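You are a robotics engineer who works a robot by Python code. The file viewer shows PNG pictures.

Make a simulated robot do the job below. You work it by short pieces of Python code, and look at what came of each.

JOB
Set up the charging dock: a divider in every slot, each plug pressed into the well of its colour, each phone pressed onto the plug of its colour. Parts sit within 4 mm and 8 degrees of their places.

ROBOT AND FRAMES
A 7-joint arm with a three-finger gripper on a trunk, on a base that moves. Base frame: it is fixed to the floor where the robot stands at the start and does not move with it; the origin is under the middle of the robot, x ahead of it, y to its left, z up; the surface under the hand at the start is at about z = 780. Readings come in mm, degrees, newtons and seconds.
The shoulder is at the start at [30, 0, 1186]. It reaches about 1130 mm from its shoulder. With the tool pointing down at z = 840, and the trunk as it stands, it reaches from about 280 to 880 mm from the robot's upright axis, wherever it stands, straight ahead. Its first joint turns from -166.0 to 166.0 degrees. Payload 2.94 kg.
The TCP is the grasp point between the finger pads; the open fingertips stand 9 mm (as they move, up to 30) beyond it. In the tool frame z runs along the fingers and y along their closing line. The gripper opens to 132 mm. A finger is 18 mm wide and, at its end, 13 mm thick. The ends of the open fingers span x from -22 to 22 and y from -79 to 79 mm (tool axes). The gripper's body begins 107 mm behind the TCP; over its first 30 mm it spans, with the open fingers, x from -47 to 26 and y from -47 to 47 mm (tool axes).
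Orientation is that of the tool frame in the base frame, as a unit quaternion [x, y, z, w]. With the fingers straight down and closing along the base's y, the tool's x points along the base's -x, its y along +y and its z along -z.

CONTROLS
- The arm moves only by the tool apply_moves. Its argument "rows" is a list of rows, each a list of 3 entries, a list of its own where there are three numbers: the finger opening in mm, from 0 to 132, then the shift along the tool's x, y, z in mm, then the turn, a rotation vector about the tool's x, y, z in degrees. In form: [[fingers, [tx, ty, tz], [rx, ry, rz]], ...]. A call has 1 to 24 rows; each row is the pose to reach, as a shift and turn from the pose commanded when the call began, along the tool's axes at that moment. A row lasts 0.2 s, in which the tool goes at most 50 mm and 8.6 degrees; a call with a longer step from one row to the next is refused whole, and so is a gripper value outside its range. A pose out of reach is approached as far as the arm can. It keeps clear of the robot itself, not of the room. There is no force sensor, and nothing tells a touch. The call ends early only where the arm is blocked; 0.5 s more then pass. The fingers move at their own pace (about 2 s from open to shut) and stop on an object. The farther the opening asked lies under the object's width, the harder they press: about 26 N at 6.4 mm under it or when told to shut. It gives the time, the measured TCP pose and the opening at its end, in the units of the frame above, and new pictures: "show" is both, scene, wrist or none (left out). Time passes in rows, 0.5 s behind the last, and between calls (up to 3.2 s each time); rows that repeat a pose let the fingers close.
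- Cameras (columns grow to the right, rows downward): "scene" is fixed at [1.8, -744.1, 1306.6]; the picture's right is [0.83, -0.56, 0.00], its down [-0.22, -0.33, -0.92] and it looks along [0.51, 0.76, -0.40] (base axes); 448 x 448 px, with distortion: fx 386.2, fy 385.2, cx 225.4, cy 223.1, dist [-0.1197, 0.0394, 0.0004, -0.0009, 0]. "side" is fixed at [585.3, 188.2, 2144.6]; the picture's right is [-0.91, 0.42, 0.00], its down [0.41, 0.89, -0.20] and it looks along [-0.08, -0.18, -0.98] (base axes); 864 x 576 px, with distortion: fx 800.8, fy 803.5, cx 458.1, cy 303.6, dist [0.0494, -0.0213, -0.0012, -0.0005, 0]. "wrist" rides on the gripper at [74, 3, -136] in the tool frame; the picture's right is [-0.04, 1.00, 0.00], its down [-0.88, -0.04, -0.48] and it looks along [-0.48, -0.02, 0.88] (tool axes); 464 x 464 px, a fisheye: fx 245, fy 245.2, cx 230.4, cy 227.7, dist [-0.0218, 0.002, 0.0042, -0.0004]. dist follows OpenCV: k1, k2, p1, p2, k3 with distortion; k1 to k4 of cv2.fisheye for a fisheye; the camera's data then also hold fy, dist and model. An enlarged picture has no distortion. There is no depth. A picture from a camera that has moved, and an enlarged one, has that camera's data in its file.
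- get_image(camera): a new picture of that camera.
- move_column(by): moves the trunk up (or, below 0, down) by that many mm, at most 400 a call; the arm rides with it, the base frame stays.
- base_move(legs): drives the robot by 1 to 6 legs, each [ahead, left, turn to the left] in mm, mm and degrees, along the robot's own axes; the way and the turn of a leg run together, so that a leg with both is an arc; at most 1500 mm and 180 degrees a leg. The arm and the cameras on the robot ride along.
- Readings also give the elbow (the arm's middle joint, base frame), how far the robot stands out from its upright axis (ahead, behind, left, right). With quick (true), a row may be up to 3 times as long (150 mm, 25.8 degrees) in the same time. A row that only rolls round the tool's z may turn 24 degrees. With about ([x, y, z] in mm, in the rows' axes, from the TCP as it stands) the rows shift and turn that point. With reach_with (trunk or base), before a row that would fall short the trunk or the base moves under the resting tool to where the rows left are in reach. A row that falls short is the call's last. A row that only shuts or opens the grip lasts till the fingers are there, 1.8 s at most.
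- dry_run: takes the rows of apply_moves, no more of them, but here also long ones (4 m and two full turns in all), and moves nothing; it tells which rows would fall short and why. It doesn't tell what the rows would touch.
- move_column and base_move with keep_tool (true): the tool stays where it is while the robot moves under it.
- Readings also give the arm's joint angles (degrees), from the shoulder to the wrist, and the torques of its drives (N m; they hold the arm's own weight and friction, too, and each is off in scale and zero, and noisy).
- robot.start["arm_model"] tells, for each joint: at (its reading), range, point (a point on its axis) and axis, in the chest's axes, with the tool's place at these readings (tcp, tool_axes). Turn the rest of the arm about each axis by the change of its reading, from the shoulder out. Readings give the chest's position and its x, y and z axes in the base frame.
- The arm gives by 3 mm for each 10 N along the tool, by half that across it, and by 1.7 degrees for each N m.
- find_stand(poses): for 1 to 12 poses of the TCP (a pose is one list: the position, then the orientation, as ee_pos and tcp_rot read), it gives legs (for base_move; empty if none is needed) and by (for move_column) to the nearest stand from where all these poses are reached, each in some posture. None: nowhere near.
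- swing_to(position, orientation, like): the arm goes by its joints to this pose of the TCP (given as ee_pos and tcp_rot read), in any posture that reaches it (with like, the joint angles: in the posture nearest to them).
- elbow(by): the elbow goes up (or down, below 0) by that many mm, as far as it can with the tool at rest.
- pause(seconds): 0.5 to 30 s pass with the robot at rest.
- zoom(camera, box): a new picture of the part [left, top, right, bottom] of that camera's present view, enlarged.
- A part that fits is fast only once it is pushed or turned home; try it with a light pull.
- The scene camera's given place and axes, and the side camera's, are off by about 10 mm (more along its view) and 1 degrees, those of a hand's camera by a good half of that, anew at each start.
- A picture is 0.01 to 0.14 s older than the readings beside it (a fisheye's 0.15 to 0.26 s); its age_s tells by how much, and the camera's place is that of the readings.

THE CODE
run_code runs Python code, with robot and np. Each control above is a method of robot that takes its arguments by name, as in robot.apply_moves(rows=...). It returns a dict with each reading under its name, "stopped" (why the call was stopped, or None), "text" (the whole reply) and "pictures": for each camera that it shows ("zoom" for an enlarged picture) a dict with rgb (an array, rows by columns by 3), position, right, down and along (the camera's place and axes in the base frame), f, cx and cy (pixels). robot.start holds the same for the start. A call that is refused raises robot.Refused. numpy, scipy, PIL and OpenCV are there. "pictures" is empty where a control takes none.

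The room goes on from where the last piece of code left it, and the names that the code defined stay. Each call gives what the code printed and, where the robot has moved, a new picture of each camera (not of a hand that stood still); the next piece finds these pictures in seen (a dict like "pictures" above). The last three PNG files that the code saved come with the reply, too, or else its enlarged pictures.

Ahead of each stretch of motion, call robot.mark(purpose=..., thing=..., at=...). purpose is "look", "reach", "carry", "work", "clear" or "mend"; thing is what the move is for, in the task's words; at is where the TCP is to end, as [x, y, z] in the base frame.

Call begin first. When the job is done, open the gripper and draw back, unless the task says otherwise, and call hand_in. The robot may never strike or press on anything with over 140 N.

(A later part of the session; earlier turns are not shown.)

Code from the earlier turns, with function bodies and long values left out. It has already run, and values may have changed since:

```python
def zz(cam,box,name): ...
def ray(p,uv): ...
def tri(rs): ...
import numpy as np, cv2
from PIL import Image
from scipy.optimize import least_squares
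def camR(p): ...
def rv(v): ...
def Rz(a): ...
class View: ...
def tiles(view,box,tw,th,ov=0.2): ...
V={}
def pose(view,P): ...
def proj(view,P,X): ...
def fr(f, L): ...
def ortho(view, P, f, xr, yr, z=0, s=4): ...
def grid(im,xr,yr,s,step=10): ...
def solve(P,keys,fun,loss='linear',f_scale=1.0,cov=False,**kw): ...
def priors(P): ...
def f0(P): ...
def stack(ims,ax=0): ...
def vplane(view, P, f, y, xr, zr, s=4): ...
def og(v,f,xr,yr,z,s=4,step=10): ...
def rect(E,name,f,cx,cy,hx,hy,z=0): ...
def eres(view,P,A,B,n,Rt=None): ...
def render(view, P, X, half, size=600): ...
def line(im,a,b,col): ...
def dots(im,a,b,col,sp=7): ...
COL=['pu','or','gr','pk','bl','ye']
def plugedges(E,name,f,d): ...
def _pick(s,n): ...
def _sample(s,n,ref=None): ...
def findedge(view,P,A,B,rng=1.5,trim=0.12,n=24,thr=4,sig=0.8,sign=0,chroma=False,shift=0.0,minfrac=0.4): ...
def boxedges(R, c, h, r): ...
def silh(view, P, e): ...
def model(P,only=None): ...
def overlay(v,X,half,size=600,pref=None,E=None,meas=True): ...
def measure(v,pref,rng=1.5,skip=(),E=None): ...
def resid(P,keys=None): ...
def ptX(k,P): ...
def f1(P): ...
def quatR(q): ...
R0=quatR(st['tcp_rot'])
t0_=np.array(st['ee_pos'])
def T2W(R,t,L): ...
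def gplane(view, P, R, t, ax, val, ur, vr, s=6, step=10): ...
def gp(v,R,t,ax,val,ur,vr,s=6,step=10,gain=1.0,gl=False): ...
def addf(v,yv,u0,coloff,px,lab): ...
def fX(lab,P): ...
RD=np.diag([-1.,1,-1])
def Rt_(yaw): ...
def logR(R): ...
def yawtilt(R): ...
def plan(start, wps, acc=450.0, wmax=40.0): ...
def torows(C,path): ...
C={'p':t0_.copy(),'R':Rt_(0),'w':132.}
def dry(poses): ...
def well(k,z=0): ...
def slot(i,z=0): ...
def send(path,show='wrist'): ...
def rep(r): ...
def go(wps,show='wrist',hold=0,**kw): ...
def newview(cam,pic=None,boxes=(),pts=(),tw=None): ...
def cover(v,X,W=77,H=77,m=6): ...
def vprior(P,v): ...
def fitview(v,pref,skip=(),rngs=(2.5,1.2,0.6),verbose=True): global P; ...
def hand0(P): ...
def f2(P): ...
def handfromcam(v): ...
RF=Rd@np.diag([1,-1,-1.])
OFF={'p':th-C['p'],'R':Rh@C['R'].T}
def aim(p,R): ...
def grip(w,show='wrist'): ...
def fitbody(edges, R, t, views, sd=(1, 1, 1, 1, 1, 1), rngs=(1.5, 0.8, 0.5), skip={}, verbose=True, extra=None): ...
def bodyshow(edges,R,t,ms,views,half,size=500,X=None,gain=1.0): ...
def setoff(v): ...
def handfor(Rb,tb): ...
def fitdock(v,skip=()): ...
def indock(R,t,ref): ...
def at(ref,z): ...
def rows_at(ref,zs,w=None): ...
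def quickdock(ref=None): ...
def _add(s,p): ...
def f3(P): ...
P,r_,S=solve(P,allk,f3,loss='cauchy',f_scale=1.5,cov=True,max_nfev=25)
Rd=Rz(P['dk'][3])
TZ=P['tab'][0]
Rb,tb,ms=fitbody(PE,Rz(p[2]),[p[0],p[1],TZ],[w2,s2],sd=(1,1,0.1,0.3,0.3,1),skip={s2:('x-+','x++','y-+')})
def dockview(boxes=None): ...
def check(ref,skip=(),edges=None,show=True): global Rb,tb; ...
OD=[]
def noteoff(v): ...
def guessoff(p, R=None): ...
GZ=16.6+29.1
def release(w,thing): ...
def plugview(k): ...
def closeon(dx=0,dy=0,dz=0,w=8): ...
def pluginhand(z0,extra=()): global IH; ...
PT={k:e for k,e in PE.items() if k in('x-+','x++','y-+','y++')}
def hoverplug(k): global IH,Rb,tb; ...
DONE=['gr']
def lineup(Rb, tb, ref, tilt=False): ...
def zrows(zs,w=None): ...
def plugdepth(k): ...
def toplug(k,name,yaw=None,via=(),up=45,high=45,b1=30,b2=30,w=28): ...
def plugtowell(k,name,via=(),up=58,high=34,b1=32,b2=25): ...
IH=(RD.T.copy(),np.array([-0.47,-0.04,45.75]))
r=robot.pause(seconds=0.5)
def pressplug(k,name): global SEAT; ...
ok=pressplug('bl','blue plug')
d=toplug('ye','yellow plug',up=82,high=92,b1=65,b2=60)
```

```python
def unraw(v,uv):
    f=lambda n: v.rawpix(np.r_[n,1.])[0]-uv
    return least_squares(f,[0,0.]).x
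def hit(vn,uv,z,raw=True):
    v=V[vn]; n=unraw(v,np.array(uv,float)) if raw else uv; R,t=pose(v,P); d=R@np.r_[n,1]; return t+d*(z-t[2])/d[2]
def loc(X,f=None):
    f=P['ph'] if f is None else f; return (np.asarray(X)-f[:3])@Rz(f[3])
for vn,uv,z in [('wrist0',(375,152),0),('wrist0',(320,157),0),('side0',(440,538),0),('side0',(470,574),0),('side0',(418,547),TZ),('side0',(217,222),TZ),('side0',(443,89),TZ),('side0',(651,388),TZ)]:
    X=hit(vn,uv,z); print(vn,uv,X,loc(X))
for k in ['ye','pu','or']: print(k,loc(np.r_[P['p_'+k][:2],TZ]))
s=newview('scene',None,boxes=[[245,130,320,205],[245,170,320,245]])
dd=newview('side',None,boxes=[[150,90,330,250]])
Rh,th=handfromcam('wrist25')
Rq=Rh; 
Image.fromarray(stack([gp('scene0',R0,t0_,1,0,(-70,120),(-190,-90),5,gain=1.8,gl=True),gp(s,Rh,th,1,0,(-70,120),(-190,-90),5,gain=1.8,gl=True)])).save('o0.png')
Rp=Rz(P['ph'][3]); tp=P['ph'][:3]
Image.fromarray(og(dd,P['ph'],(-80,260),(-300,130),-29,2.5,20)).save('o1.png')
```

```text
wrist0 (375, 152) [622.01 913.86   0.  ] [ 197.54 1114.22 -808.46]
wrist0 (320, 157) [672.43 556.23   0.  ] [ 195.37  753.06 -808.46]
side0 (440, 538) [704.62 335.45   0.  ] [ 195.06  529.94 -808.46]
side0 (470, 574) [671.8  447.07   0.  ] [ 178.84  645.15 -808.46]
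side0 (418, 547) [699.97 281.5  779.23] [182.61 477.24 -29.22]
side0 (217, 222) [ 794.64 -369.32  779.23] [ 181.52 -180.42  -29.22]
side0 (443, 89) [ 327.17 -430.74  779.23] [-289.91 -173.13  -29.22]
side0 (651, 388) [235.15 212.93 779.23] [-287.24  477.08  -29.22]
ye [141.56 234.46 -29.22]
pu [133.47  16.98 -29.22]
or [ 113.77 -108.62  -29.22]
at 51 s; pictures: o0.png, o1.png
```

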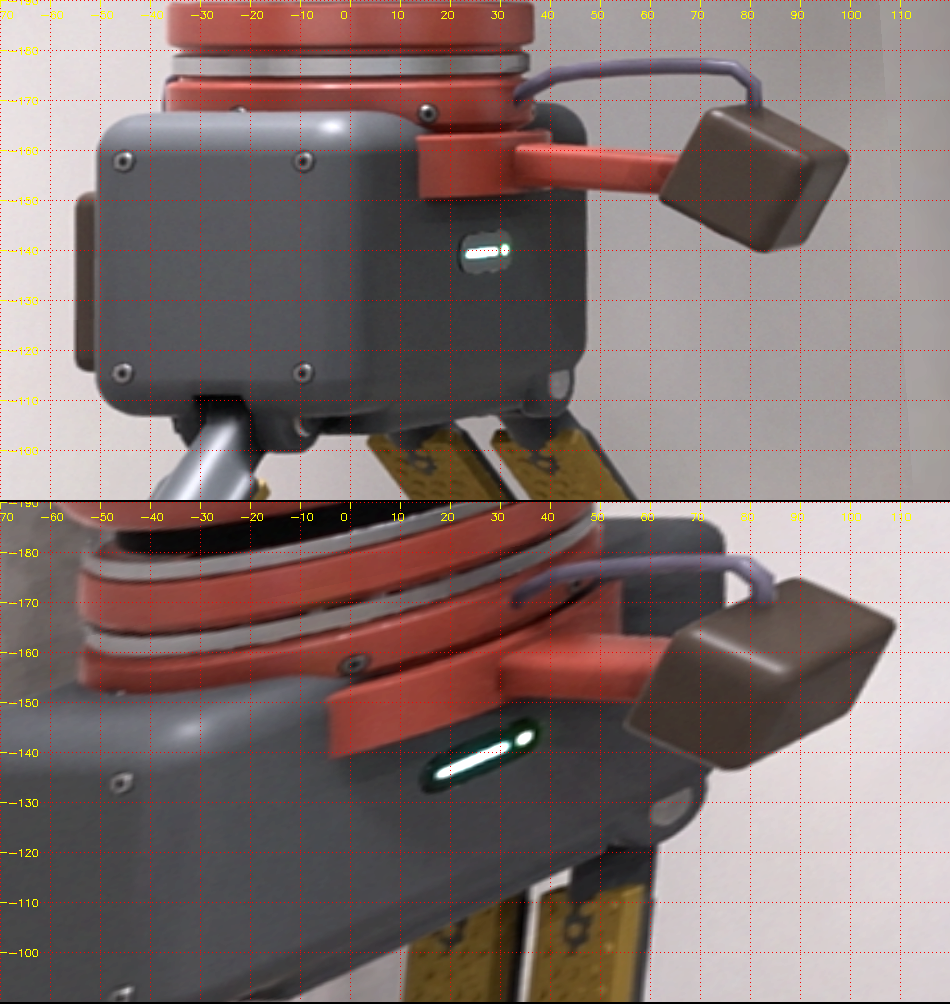

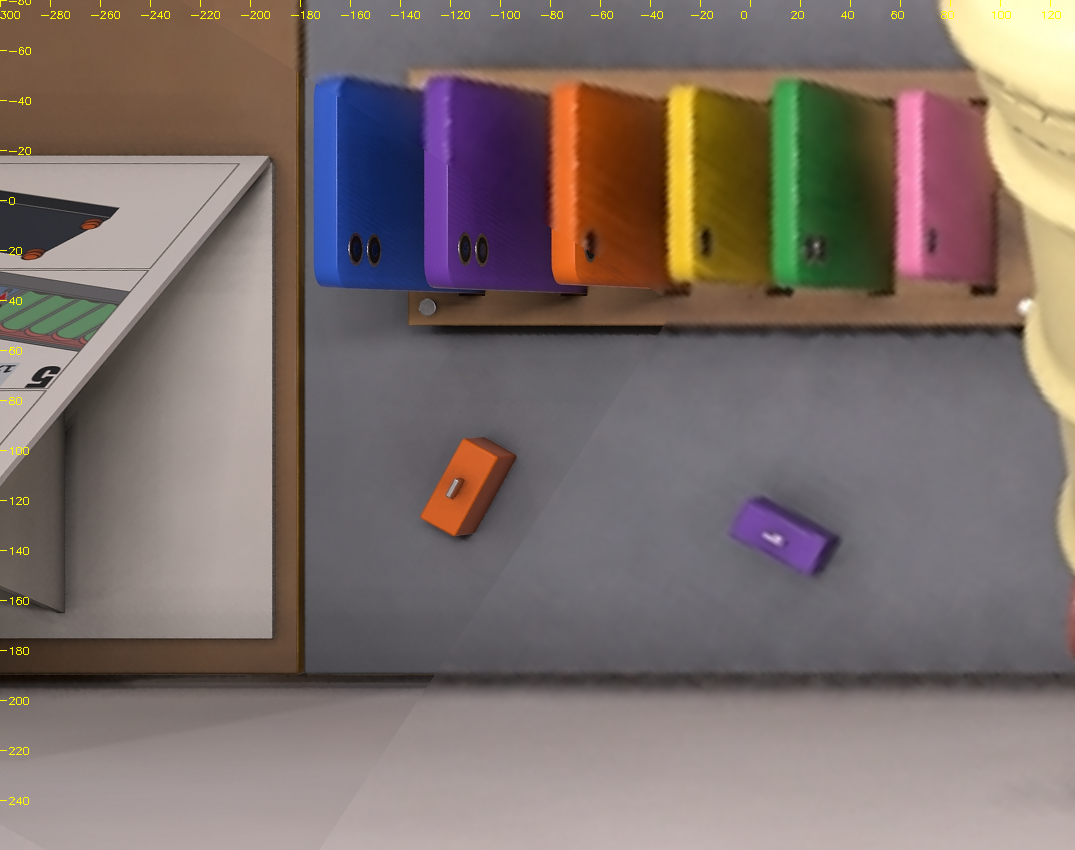

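```python
def plugtowell(k,name,via=(),up=58,high=34,b1=32,b2=25,lean=(0,0,0)):
    tgt,R=handfor(Rd,well(k,3.2)); print('guess',guessoff(tgt,R)); a=aim(tgt,R)
    robot.mark(purpose='carry',thing=name,at=[float(x) for x in tgt-[0,0,17.2]])
    r=go([dict(p=C['p']+[0,0,up]+np.array(lean),b=b1)]+list(via)+[dict(p=a['p']+[0,0,high],R=a['R'],b=b2),dict(p=a['p']+[0,0,8],v=150,b=3),dict(**a,v=20)],show=None,hold=2)
    return hoverplug(k)
OD[-1]=OD[-1][:2]+(OD[-1][2]-[0,0,0.6],OD[-1][3])
r=closeon(); assert 14<r['width']<17
v=pluginhand(d[2]-0.7)
v=plugtowell('ye','yellow plug',up=103,b1=60,high=72,b2=55,lean=(-10,0,0))
```

```text
t 52.1 pos [695.4, 33.9, 825.5] d [-0.96 -2.06  1.79] ypr [10.67 -0.22  0.14] cmd [10.52  0.06 -0.14] w 16.1 q [-2.9, 41.3, 27.9, 72.5, -0.2, 37.9, -7.4] tq [0.4, -29.67, -34.46, -12.21, 0.08, 0.08, 0.06] chest [7.1, 2.5, 1188.6]
body dx [ 0.47  0.06 -0.02  0.23 -0.12  0.12] sd [0.16 0.12 0.39 0.32 0.5  0.27]
   w26:x-+:0.09 w26:x++:0.15 w26:y--:-0.03 w26:y++:-0.04 w26:z--:0.00 w26:z-+:-0.02
in hand [-0.47  0.06 45.8 ] [-0.23 -0.12 -0.12]
guess [-1.99 -0.94  1.66  0.1   0.14  0.03]
18 rows t 55.8 pos [354.4, 6.1, 852.5] d [-1.24 -0.93  2.02] ypr [ 8.14 -0.46  0.03] cmd [ 8.19 -0.35 -0.01] w 16.1 q [-1.2, 2.6, 47.9, 119.6, -2.0, 9.7, -4.9] tq [0.54, -14.88, -23.69, -4.65, 0.06, -0.06, 0.03] chest [3.5, 0.9, 1187.7]
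wrist27 edges 47 kept 47 med 0.057 off [ 0.28  0.14  0.55 -0.13  0.08  0.05] sd [0.36 0.19 0.13 0.06 0.11 0.01]
offset at [355.64   7.03 850.48] [-2.02 -0.48  2.36] [-0.06  0.09 -0.07]
predicted [0.06 0.32 3.9 ] [-0.17 -0.03 -0.1 ]
body dx [ 0.02 -0.04 -0.17  0.02  0.14 -0.02] sd [0.11 0.11 0.17 0.31 0.41 0.2 ]
   w27:x-+:-0.00 w27:y--:0.11 w27:y++:-0.01 w27:z--:0.15 w27:z-+:0.03 s14:x--:0.01 s14:y--:-0.07 s14:z-+:-0.21 s14:z+-:0.29
measured [0.09 0.29 3.73] [-0.14  0.11 -0.12]
at 56 s; pictures: scene, wrist, side, o0.png
```

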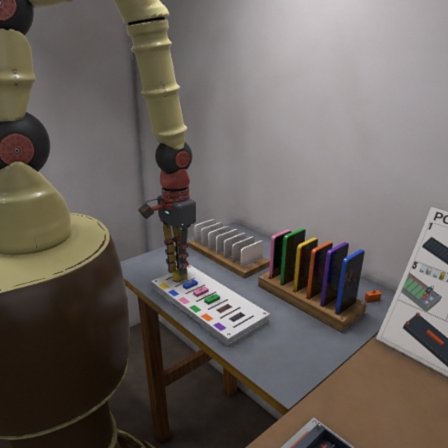

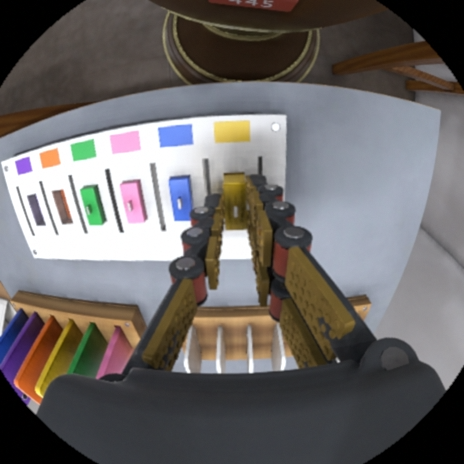

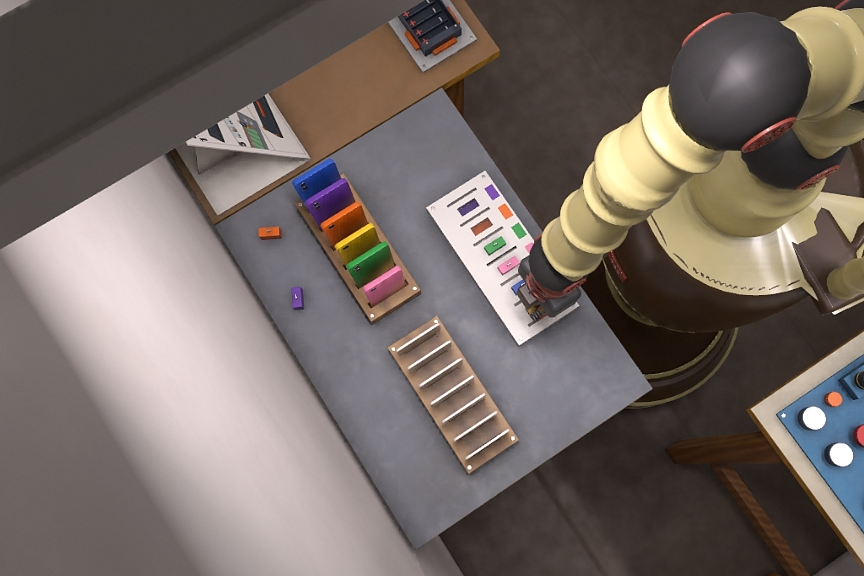

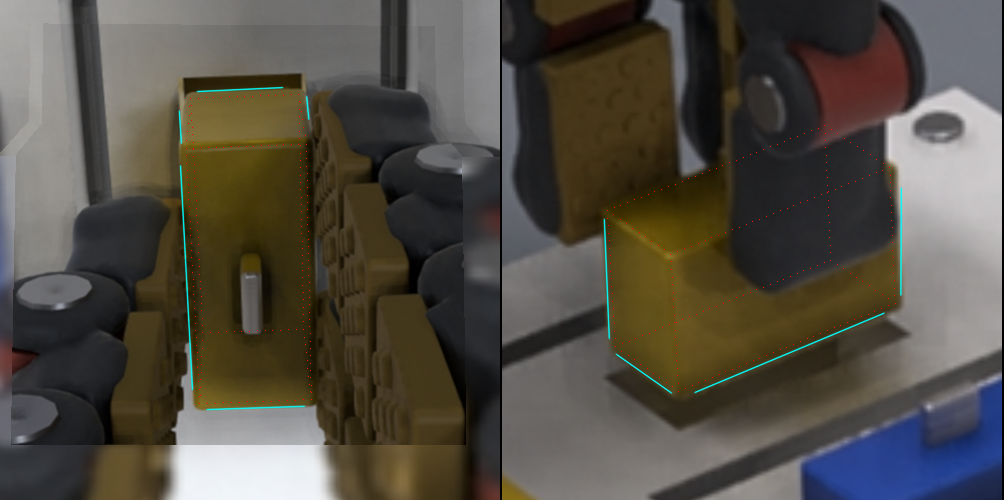

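```python
ok=pressplug('ye','yellow plug'); print(ok)
```

```text
wrist28 edges 48 kept 48 med 0.085 off [-0.38 -0.97  0.37 -0.11  0.06 -0.01] sd [0.38 0.17 0.13 0.06 0.12 0.01]
plug at [-0.19 -0.12 -3.38] [-0.12  0.13 -0.13] cmd z -6.0
t 59.0 pos [354.9, 5.6, 834.4] d [-0.69 -1.13 -0.86] ypr [ 8.15 -0.34  0.02] cmd [ 8.31 -0.35 -0.01] w 16.1 q [-0.9, 4.8, 49.3, 118.2, -1.3, 7.4, -6.0] tq [1.51, -17.01, -25.6, -4.33, -0.02, 0.38, 0.02] chest [4.6, 0.6, 1187.2]
wrist29 edges 47 kept 47 med 0.063 off [ 0.48 -0.07 -1.17 -0.19 -0.03 -0.09] sd [0.3  0.15 0.11 0.05 0.11 0.01]
plug at [ -0.11  -0.12 -14.09] [ 0.02  0.09 -0.1 ] cmd z -11.5
True
at 59 s; pictures: scene, wrist, side, o0.png
```

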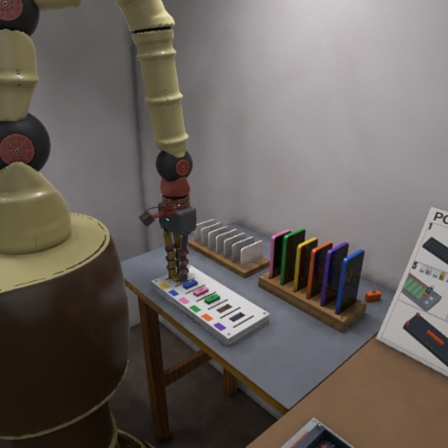

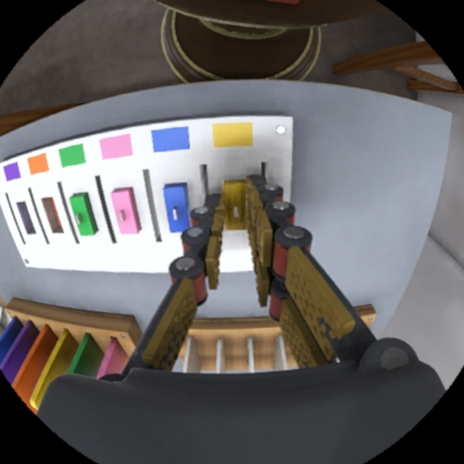

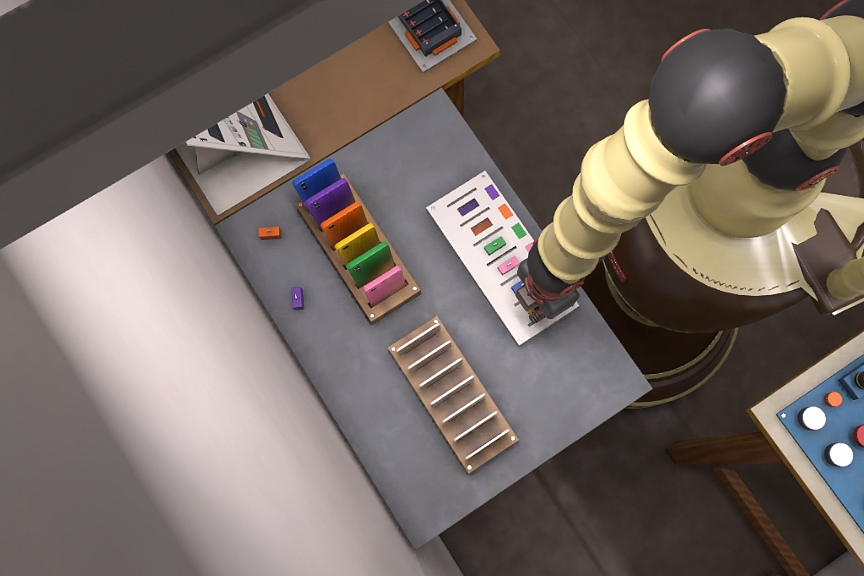

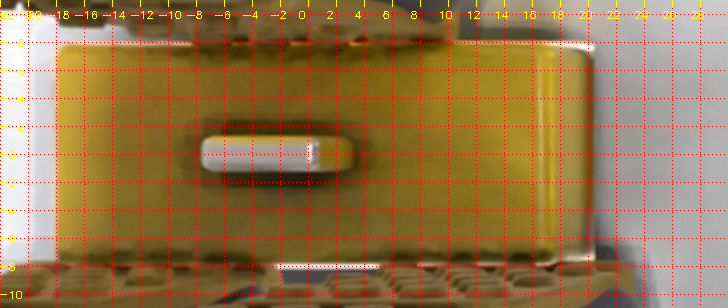

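```python
DONE.append('ye')
Rp=Rz(P['ph'][3]); tp=P['ph'][:3]; RPF=Rp@np.diag([1,-1,-1.])
PHC=['bl','pu','or','ye','gr','pk']
im1=og('side0',P['ph'],(-60,60),(-135,135),0,4)
im2=og('side0',P['ph'],(-60,60),(-135,135),128,4)
Image.fromarray(stack([im1,im2])).save('o0.png')
Image.fromarray(gp('scene0',RPF,tp,0,-36,(-130,130),(-150,35),4.5,10,gain=1.5,gl=True)).save('o1.png')
```

```text
at 59 s; pictures: o0.png, o1.png
```

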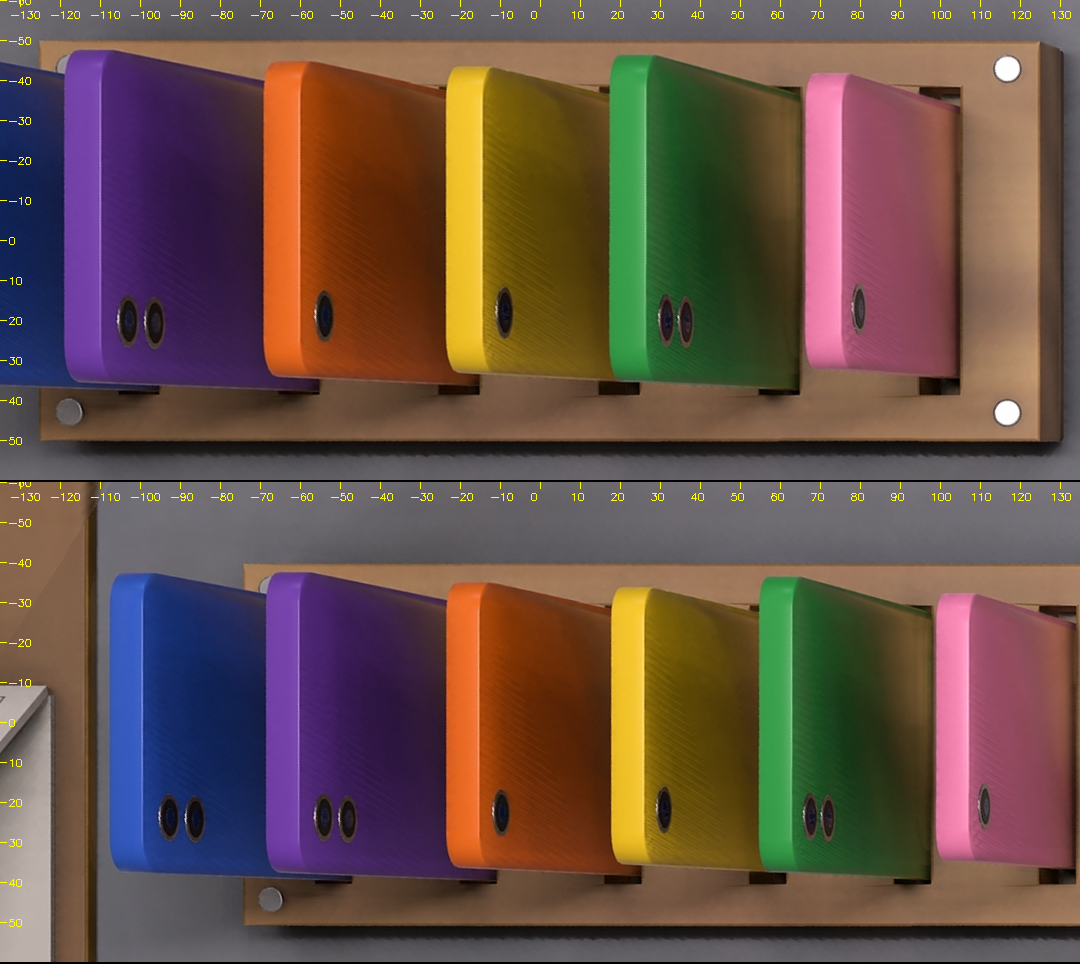

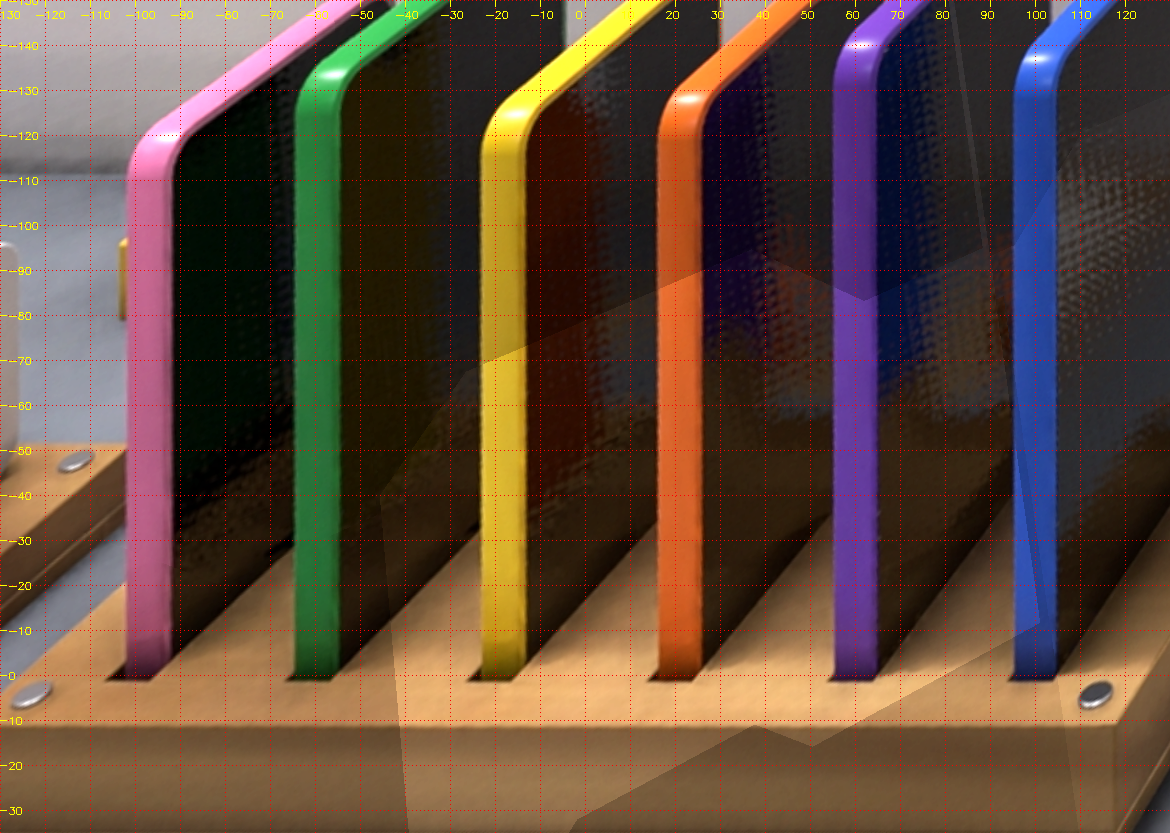

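```python
PH={'bl':[-100,37,138],'pu':[-60,37,141],'or':[-20,35.5,129],'ye':[20,35,126],'gr':[60,36.5,136],'pk':[100,34,119]}
OBS={}
def addbox(n,f,c,h): OBS[n]=(Rz(f[3]),fr(f,c),np.array(h,float))
for k,(y,hw,top) in PH.items(): addbox('phone_'+k,P['ph'],[0,y,top/2],[hw,4.6,top/2])
for i in range(7): addbox(f'div_{i}',P['dv'],[0,(i-3)*34,29.5],[42,2.2,29.5])
addbox('phrack',P['ph'],[0,0,-14.5],[50,125,14.5]); addbox('dvrack',P['dv'],[0,0,-9.3],[50,125,9.3]); addbox('dock',P['dk'],[0,0,-12],[62,145,12])
addbox('wall',P['ph'],[245,0,0],[50,1500,1500]); addbox('poster',P['ph'],[78,-300,130],[98,110,160]); addbox('table',P['ph'],[-50,0,-79.2],[240,900,50])
for k in COL: addbox('plug_'+k,P['dk'],[0,(COL.index(k)-2.5)*42,4],[18,8,4]) if k in DONE else addbox('plug_'+k,np.r_[P['p_'+k][:2],TZ,P['p_'+k][2]],[0,0,11],[18,8,11])
def boxpts(lo,hi,st=4):
    g=[np.linspace(a,b,max(2,int((b-a)/st)+1)) for a,b in zip(lo,hi)]; G=np.stack(np.meshgrid(*g,indexing='ij'),-1)
    m=np.zeros(G.shape[:3],bool); m[[0,-1]]=True; m[:,[0,-1]]=True; m[:,:,[0,-1]]=True; return G[m]
def tipz(w): return 30-(62-np.sqrt(62**2-(w/2-19)**2))
def handpts(w):
    z=tipz(w); L=[boxpts([-26,-44,-167],[26,44,-105],6),boxpts([-47,-15,-153],[-26,15,-115],6),boxpts([64,-16,-170],[99,16,-138],6),boxpts([26,-8,-163],[64,8,-150],6),boxpts([-40,-42,-300],[40,42,-167],12)]
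    for xc,s in[(-13,1),(13,1),(0,-1)]:
        a,b=sorted([s*w/2,s*(w/2+13.5)]); L.append(boxpts([xc-9,a,z-24],[xc+9,b,z],3))
        a,b=sorted([s*(w/2+0.5),s*(w/2+21)]); L.append(boxpts([xc-11.5,a,-105],[xc+11.5,b,z-22],4))
    return np.vstack(L)
def clearance(path,held=None,ignore=(),sub=3):
    best={}; prev=(C['p'],C['R'],C['w'])
    for i,(p,R,w) in enumerate(path):
        for s in np.arange(1,sub+1)/sub:
            pp=prev[0]+(p-prev[0])*s+OFF['p']; RR=prev[1]@rv(logR(prev[1].T@R)*s); ww=prev[2]+(w-prev[2])*s
            X=handpts(ww if held is None else held[1])
            if held is not None: X=np.vstack([X,held[0]])
            X=X@RR.T+pp
            for n,(Rb_,c,h) in OBS.items():
                if n in ignore: continue
                q=abs((X-c)@Rb_)-h; d=(np.linalg.norm(np.maximum(q,0),axis=1)+np.minimum(q.max(1),0)).min()
                if n not in best or d<best[n][0]: best[n]=(round(float(d),1),i)
        prev=(p,R,w)
    return sorted(best.items(),key=lambda kv:kv[1])[:7]
def plugwps(k,via=(),up=45,high=45,b1=30,b2=30,w=28,lean=(0,0,0)):
    p=P['p_'+k]; R=Rt_(p[2]); tgt=np.r_[p[:2],TZ+GZ]; guessoff(tgt,R); a=aim(tgt,R)
    return [dict(p=C['p']+[0,0,up],w=w,b=b1)]+list(via)+[dict(p=a['p']+[0,0,high]+np.array(lean),R=a['R'],w=w,b=b2),dict(p=a['p']+[0,0,8],v=150,b=3),dict(**a,v=20)]
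wps=plugwps('pu',via=[dict(p=[640,-40,918],R=Rt_(50),b=90)],up=84,high=85,b1=65,b2=60,lean=(-6,6,0))
path=plan((C['p'],C['R'],26),wps); print(len(path),clearance(path,ignore=('plug_ye','dock')))
```

```text
18 [('plug_pu', (5.9, 16)), ('wall', (6.2, 17)), ('plug_bl', (8.1, 0)), ('table', (15.8, 17)), ('phone_pk', (19.1, 10)), ('div_0', (32.2, 8)), ('phone_gr', (32.2, 10))]
at 59 s; pictures: none, as the robot has not moved
```

```python
def toplug(k,name,wps):
    p=P['p_'+k]
    robot.mark(purpose='reach',thing=name,at=[float(p[0]),float(p[1]),float(TZ+GZ)])
    go(wps,show=None)
    v=newview('wrist',None,boxes=[[195,160,272,237]])
    fitview(v,('P'+k,),rngs=(4,2,1.0,0.6)); Rh,th=noteoff(v); OD[-1]=OD[-1][:2]+(OD[-1][2]-[0,0,0.6],OD[-1][3])
    d=Rh.T@(np.r_[p[:2],TZ]-th); print('plug in hand',d,logR(Rh.T@Rz(p[2])@RD))
    Image.fromarray(overlay(v,T2W(Rh,th,[0,0,30]),35,500,('P'+k,))).save('o0.png'); return d
release(26,'yellow plug')
d=toplug('pu','purple plug',wps)
```

```text
18 rows t 64.4 pos [718.6, -182.5, 825.1] d [-1.75 -3.05  1.73] ypr [71.36  0.23  0.12] cmd [71.34 -0.08 -0.02] w 27.1 q [14.8, 48.0, 23.7, 64.6, 0.0, 43.5, -86.2] tq [0.12, -31.51, -35.28, -13.32, -0.12, -0.04, 0.07] chest [8.1, -0.7, 1188.6]
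wrist30 edges 6 kept 6 med 0.053 off [ 0.99 -0.45 -0.21 -0.07 -0.08  0.05] sd [0.85 0.98 0.55 0.31 0.27 0.21]
offset at [ 720.35 -179.45  823.37] [-2.28 -3.    1.68] [-0.03  0.49  0.08]
plug in hand [-1.59 -0.13 45.81] [ 0.38 -0.17  0.01]
at 64 s; pictures: scene, wrist, side, o0.png
```

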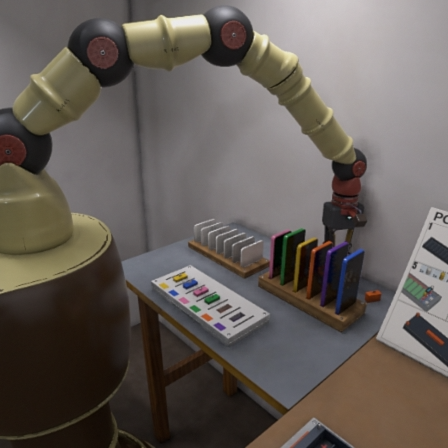

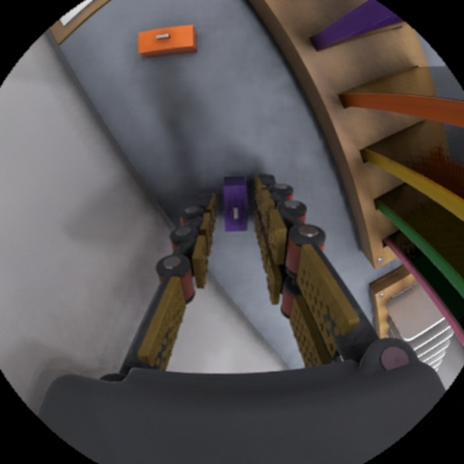

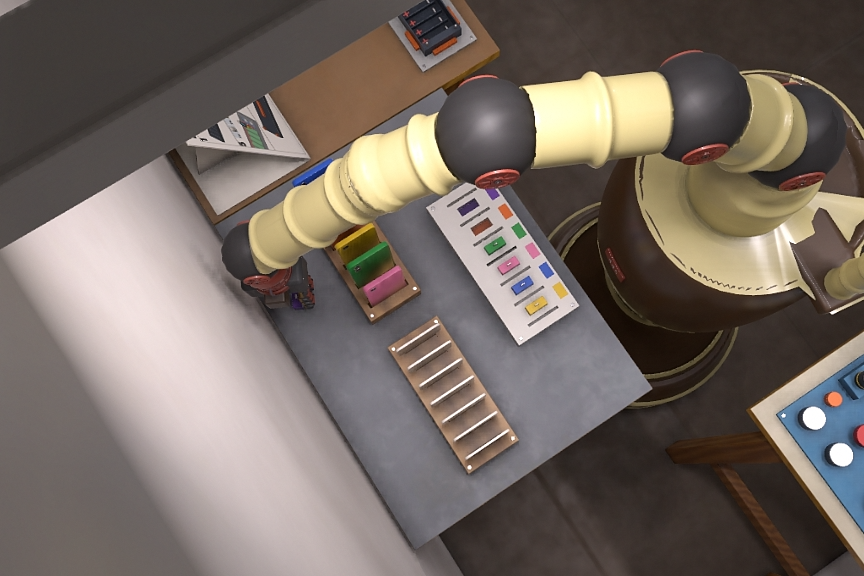

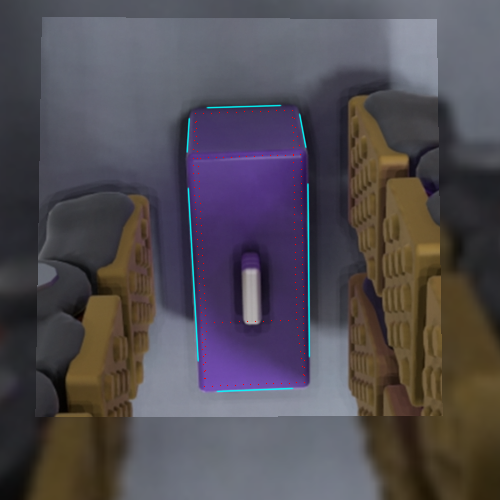

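```python
def heldpts(lo,hi): return boxpts(lo,hi,4)@IH[0].T+IH[1]
def plugtowell(k,name,via=(),up=58,high=34,b1=32,b2=25,lean=(0,0,0),lean2=(0,0,0)):
    tgt,R=handfor(Rd,well(k,3.2)); print('guess',guessoff(tgt,R)); a=aim(tgt,R)
    wps=[dict(p=C['p']+[0,0,up]+np.array(lean),b=b1)]+list(via)+[dict(p=a['p']+[0,0,high]+np.array(lean2),R=a['R'],b=b2),dict(p=a['p']+[0,0,12],v=170,b=5),dict(**a,v=22)]
    cl=clearance(plan((C['p'],C['R'],C['w']),wps),held=(heldpts([-18,-8,0],[18,8,22]),16),ignore=('plug_'+k,'table')); print(cl)
    assert all(v[0]>(12 if n.startswith(('phone','div','poster')) else 2) for n,v in cl)
    robot.mark(purpose='carry',thing=name,at=[float(x) for x in tgt-[0,0,17.2]])
    r=go(wps,show=None,hold=2)
    return hoverplug(k)
r=closeon(); assert 14<r['width']<17
v=pluginhand(d[2]-0.6)
v=plugtowell('pu','purple plug',up=200,b1=95,high=170,b2=110,lean=(-14,0,0),lean2=(30,0,0))
```

```text
t 65.4 pos [718.8, -182.4, 825.1] d [-1.55 -2.95  1.73] ypr [71.36  0.32  0.05] cmd [71.34 -0.08 -0.02] w 16.0 q [14.8, 48.1, 23.7, 64.5, 0.0, 43.7, -86.2] tq [0.29, -31.46, -35.34, -13.44, 0.02, 0.02, 0.07] chest [8.2, -0.6, 1188.6]
body dx [-0.08 -0.02 -0.43 -0.18 -0.29  0.1 ] sd [0.21 0.13 0.45 0.37 0.58 0.18]
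   w31:x-+:0.03 w31:x++:0.06 w31:y--:-0.09 w31:y++:-0.07 w31:z--:0.07 w31:z-+:0.21
in hand [ 0.08 -0.02 45.64] [ 0.18 -0.29 -0.1 ]
guess [-2.5  -1.97  1.85  0.22  0.12  0.15]
[('dock', (3.1, 22)), ('wall', (6.9, 0)), ('phone_gr', (34.4, 10)), ('phone_pu', (39.8, 0)), ('phone_ye', (40.6, 6)), ('phone_or', (44.5, 7)), ('phrack', (47.4, 0))]
25 rows t 70.6 pos [385.8, -201.5, 851.7] d [-1.53 -1.63  1.57] ypr [8.38 0.14 0.33] cmd [ 8.08 -0.05  0.2 ] w 16.0 q [29.7, 10.4, 43.9, 108.8, -0.1, 17.1, -37.9] tq [-0.12, -17.6, -26.64, -7.55, 0.0, 0.09, 0.09] chest [4.2, -1.0, 1188.5]
wrist32 edges 43 kept 43 med 0.036 off [ 0.74  0.43  0.1  -0.19  0.2   0.06] sd [0.3  0.15 0.1  0.04 0.09 0.01]
offset at [ 387.33 -199.87  850.13] [-2.68 -1.37  2.61] [0.17 0.33 0.39]
predicted [-0.26  0.61  3.96] [-0.02  0.21  0.23]
body dx [ 0.12 -0.12 -0.33  0.03  0.06 -0.07] sd [0.1  0.12 0.15 0.32 0.35 0.17]
   w32:x-+:-0.01 w32:x++:0.10 w32:y--:-0.03 w32:y++:-0.03 w32:z--:0.34 w32:z-+:0.24 s15:x--:-0.02 s15:y--:0.02 s15:z-+:-0.09
measured [-0.15  0.48  3.63] [0.02 0.27 0.16]
at 71 s; pictures: scene, wrist, side, o0.png
```

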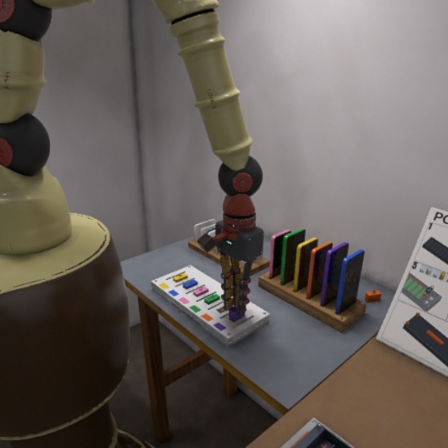

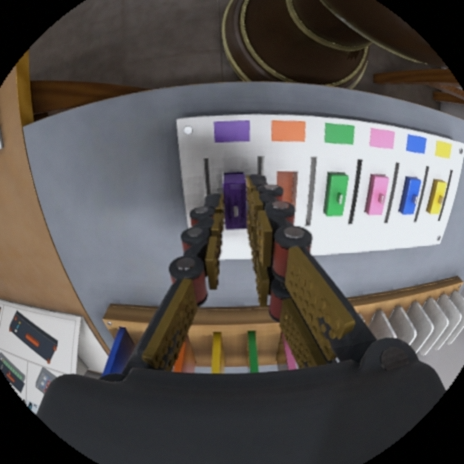

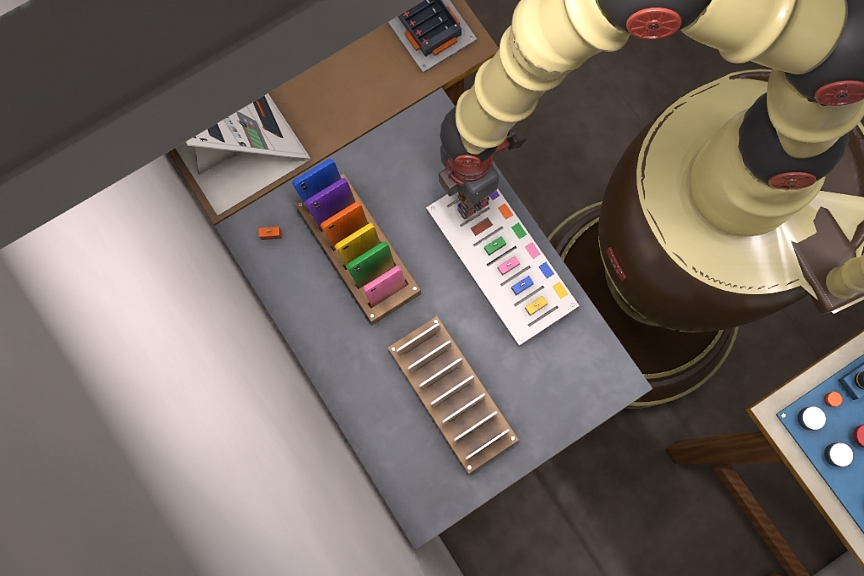

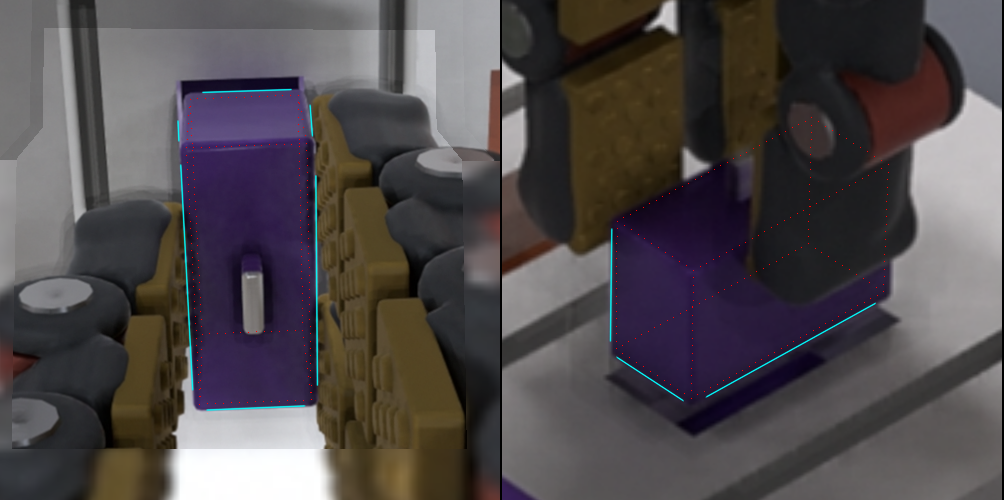

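```python
ok=pressplug('pu','purple plug'); print(ok)
DONE.append('pu'); addbox('plug_pu',P['dk'],[0,-105,4],[18,8,4])
wps=plugwps('or',up=170,high=182,b1=110,b2=85,lean=(0,0,0)); wps[0]['p']=wps[0]['p']+[25,-5,0]
path=plan((C['p'],C['R'],26),wps); print(len(path),clearance(path,ignore=('plug_pu','dock')))
```

```text
wrist33 edges 44 kept 44 med 0.039 off [-0.22 -1.7   0.5  -0.09  0.03 -0.06] sd [0.36 0.15 0.1  0.05 0.12 0.01]
plug at [-0.23 -0.04 -3.82] [ 0.01  0.31 -0.37] cmd z -6.0
t 73.9 pos [386.1, -202.7, 834.1] d [-1.45 -2.38 -0.9 ] ypr [7.91 0.37 0.43] cmd [ 7.92 -0.05  0.2 ] w 16.0 q [29.7, 12.4, 44.9, 107.5, -0.2, 15.4, -37.4] tq [0.02, -19.47, -28.13, -6.92, 0.08, 0.04, 0.04] chest [4.4, -0.8, 1187.4]
wrist34 edges 43 kept 43 med 0.047 off [-0.18 -0.61  0.76 -0.17  0.05 -0.13] sd [0.34 0.15 0.11 0.05 0.12 0.01]
plug at [ -0.28  -0.09 -13.63] [-0.01  0.27 -0.38] cmd z -11.5
True
20 [('plug_or', (5.9, 18)), ('phone_pu', (12.7, 19)), ('table', (15.7, 19)), ('phone_bl', (18.7, 19)), ('poster', (25.6, 19)), ('wall', (27.1, 13)), ('phone_or', (32.7, 19))]
at 74 s; pictures: scene, wrist, side, o0.png
```

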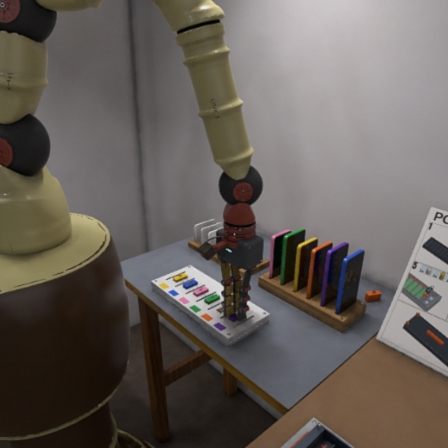

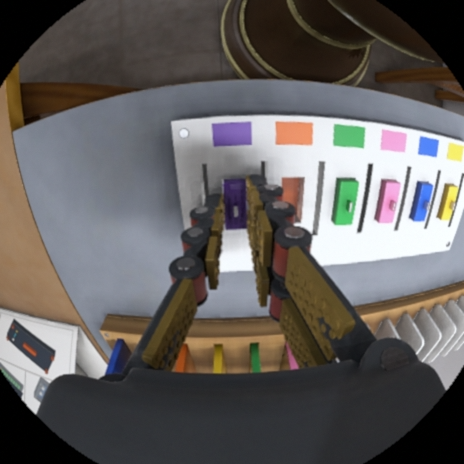

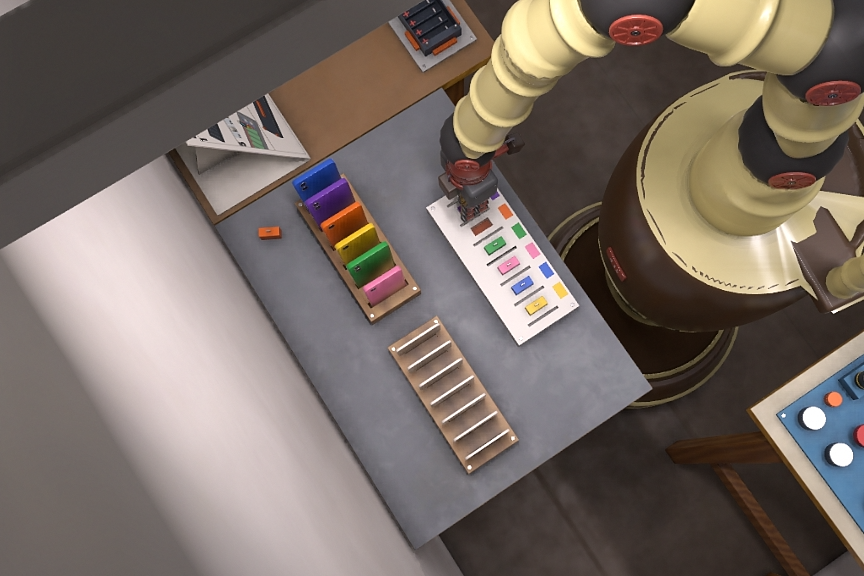

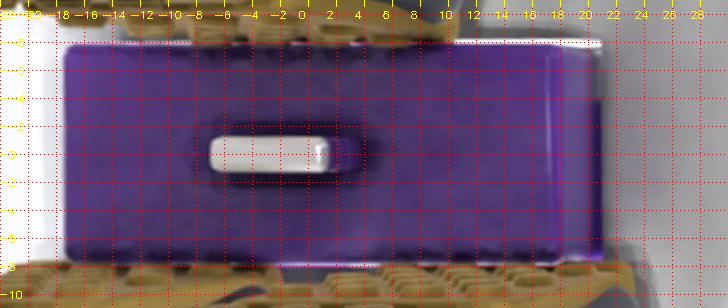

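```python
release(26,'purple plug')
d=toplug('or','orange plug',wps)
def seated(ks,cams=('scene','side')):
    vs=[newview(c,None,pts=[[well(k,10) for k in ks]]) for c in cams]; out={}
    for k in ks:
        Rg,tg,ms=fitbody(PT,Rd,well(k,-14),vs,sd=(.25,.25,1,.3,.3,.4),rngs=(0.9,0.5),verbose=False); out[k]=(Rg,tg); print(k,*indock(Rg,tg,well(k)),len(ms))
    return out,vs
o,vs=seated(DONE,('scene',))
Image.fromarray(gp(vs[0],RF,P['dk'][:3],0,-18,(-125,125),(-20,6),6,10,gain=1.3,gl=True)).save('o1.png')
```

```text
20 rows t 79.6 pos [718.9, -307.1, 823.3] d [-0.52 -1.7  -0.39] ypr [-20.87   0.08  -0.45] cmd [-20.85   0.11  -0.45] w 27.7 q [24.2, 54.0, 20.4, 56.9, 0.2, 47.9, -3.5] tq [-0.2, -32.86, -37.69, -15.02, -0.06, 0.11, 0.11] chest [7.1, -1.2, 1187.6]
wrist35 edges 6 kept 6 med 0.034 off [-1.45 -2.39  0.72 -0.13  0.1  -0.1 ] sd [1.04 0.9  0.56 0.29 0.34 0.2 ]
offset at [ 719.42 -305.4   823.69] [-2.75 -1.89  1.35] [-0.06  0.13  0.03]
plug in hand [-0.48 -0.62 45.82] [ 0.    0.35 -0.25]
gr [ -0.02   0.01 -14.05] [-0.01  0.12 -0.18] 2
pk [  0.    0.  -13.9] [-0.01  0.04 -0.03] 2
bl [ -0.03   0.01 -14.1 ] [-0.02  0.08 -0.08] 2
ye [ -0.04   0.03 -14.08] [-0.01  0.07 -0.09] 2
pu [ -0.03   0.02 -14.12] [ 0.    0.09 -0.2 ] 2
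at 80 s; pictures: scene, wrist, side, o0.png, o1.png
```

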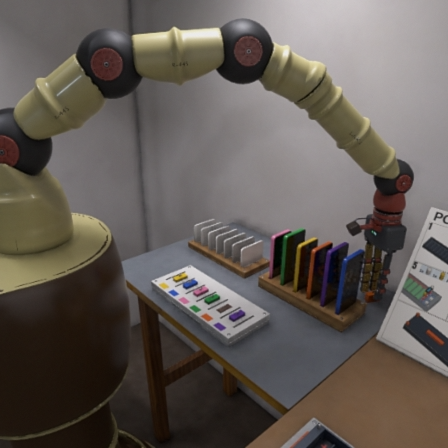

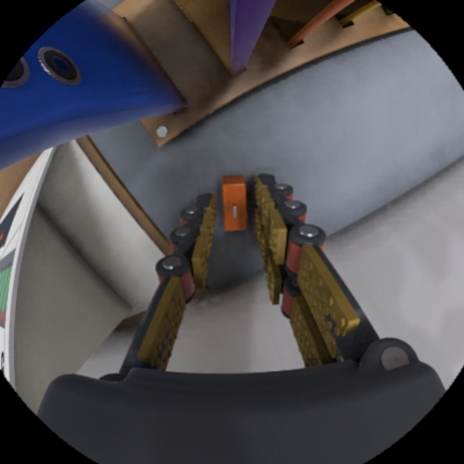

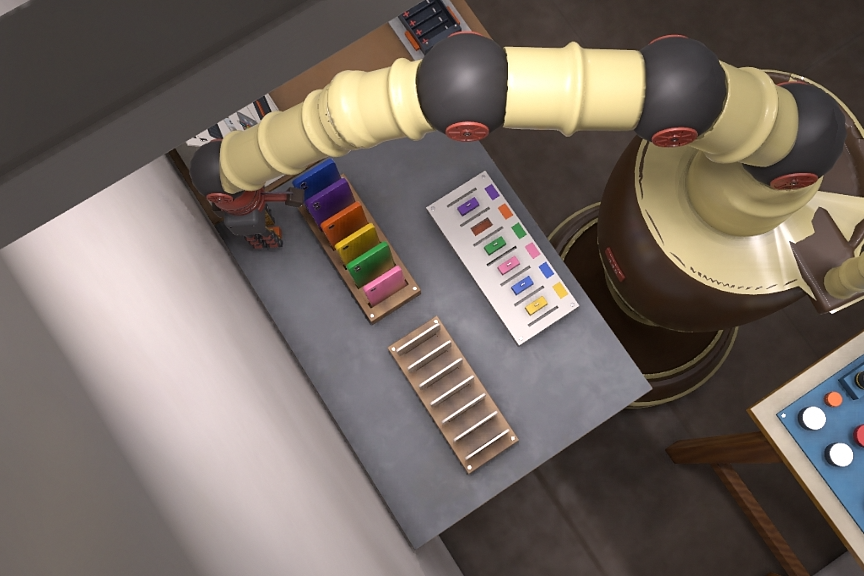

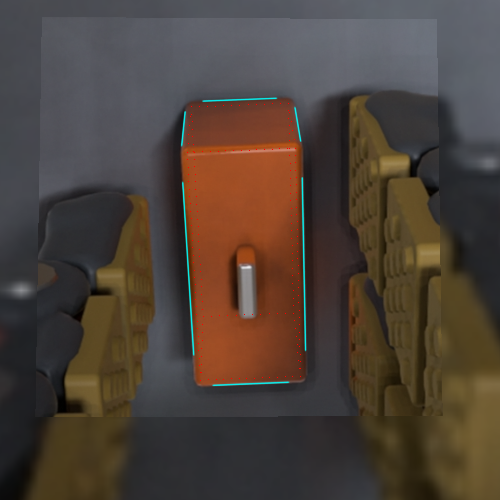

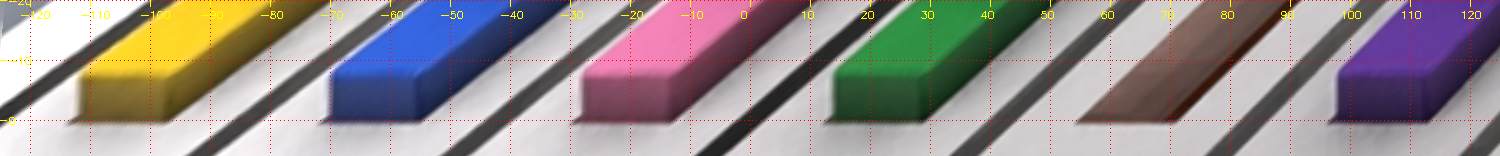

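```python
r=closeon(); assert 14<r['width']<17
v=pluginhand(d[2]-0.4)
v=plugtowell('or','orange plug',up=198,b1=85,high=160,b2=110,lean=(-3,0,0),lean2=(45,-18,0))
```

```text
t 80.6 pos [719.0, -307.3, 823.2] d [-0.42 -1.9  -0.49] ypr [-20.87   0.06  -0.34] cmd [-20.85   0.11  -0.45] w 16.0 q [24.2, 54.1, 20.3, 56.8, 0.3, 48.0, -3.5] tq [0.24, -33.08, -36.88, -14.53, 0.06, -0.09, 0.02] chest [7.2, -1.2, 1187.6]
body dx [ 0.16  0.1   0.23  0.38 -0.05  0.01] sd [0.16 0.11 0.38 0.33 0.49 0.22]
   w36:x-+:0.03 w36:y--:-0.02 w36:y++:-0.01 w36:z--:0.03 w36:z-+:0.07
in hand [-0.16  0.1  45.19] [-0.38 -0.05 -0.01]
guess [-2.54 -1.53  2.23  0.17  0.2   0.21]
[('dock', (3.1, 19)), ('phone_pu', (16.7, 0)), ('plug_gr', (16.8, 19)), ('plug_pu', (17.0, 19)), ('phone_bl', (22.6, 0)), ('poster', (26.8, 0)), ('wall', (27.3, 0))]
22 rows t 85.1 pos [379.0, -159.7, 851.1] d [-1.8 -1.2  1.8] ypr [ 8.15 -0.47 -0.08] cmd [ 8.12 -0.57 -0.12] w 16.0 q [24.6, 7.6, 45.8, 111.9, -0.9, 14.1, -31.9] tq [0.56, -17.34, -26.17, -6.48, 0.04, 0.09, 0.11] chest [4.8, -0.2, 1187.8]
wrist37 edges 44 kept 44 med 0.028 off [ 0.92 -0.18 -0.79 -0.08  0.09 -0.02] sd [0.31 0.14 0.07 0.04 0.1  0.01]
offset at [ 380.8 -158.5  849.3] [-1.8  -0.53  2.35] [0.14 0.04 0.11]
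predicted [0.99 0.84 3.32] [-0.05 -0.16 -0.1 ]
body dx [ 0.18 -0.01 -0.68  0.08  0.28  0.05] sd [0.1  0.09 0.14 0.27 0.38 0.19]
   w37:x-+:0.05 w37:x++:0.12 w37:y--:0.02 w37:y++:0.07 w37:z--:-0.13 w37:z-+:-0.04 s17:x--:0.04 s17:y--:0.08 s17:z-+:0.02 s17:z+-:-0.04
measured [1.17 0.83 2.64] [ 0.03  0.12 -0.05]
at 85 s; pictures: scene, wrist, side, o0.png
```

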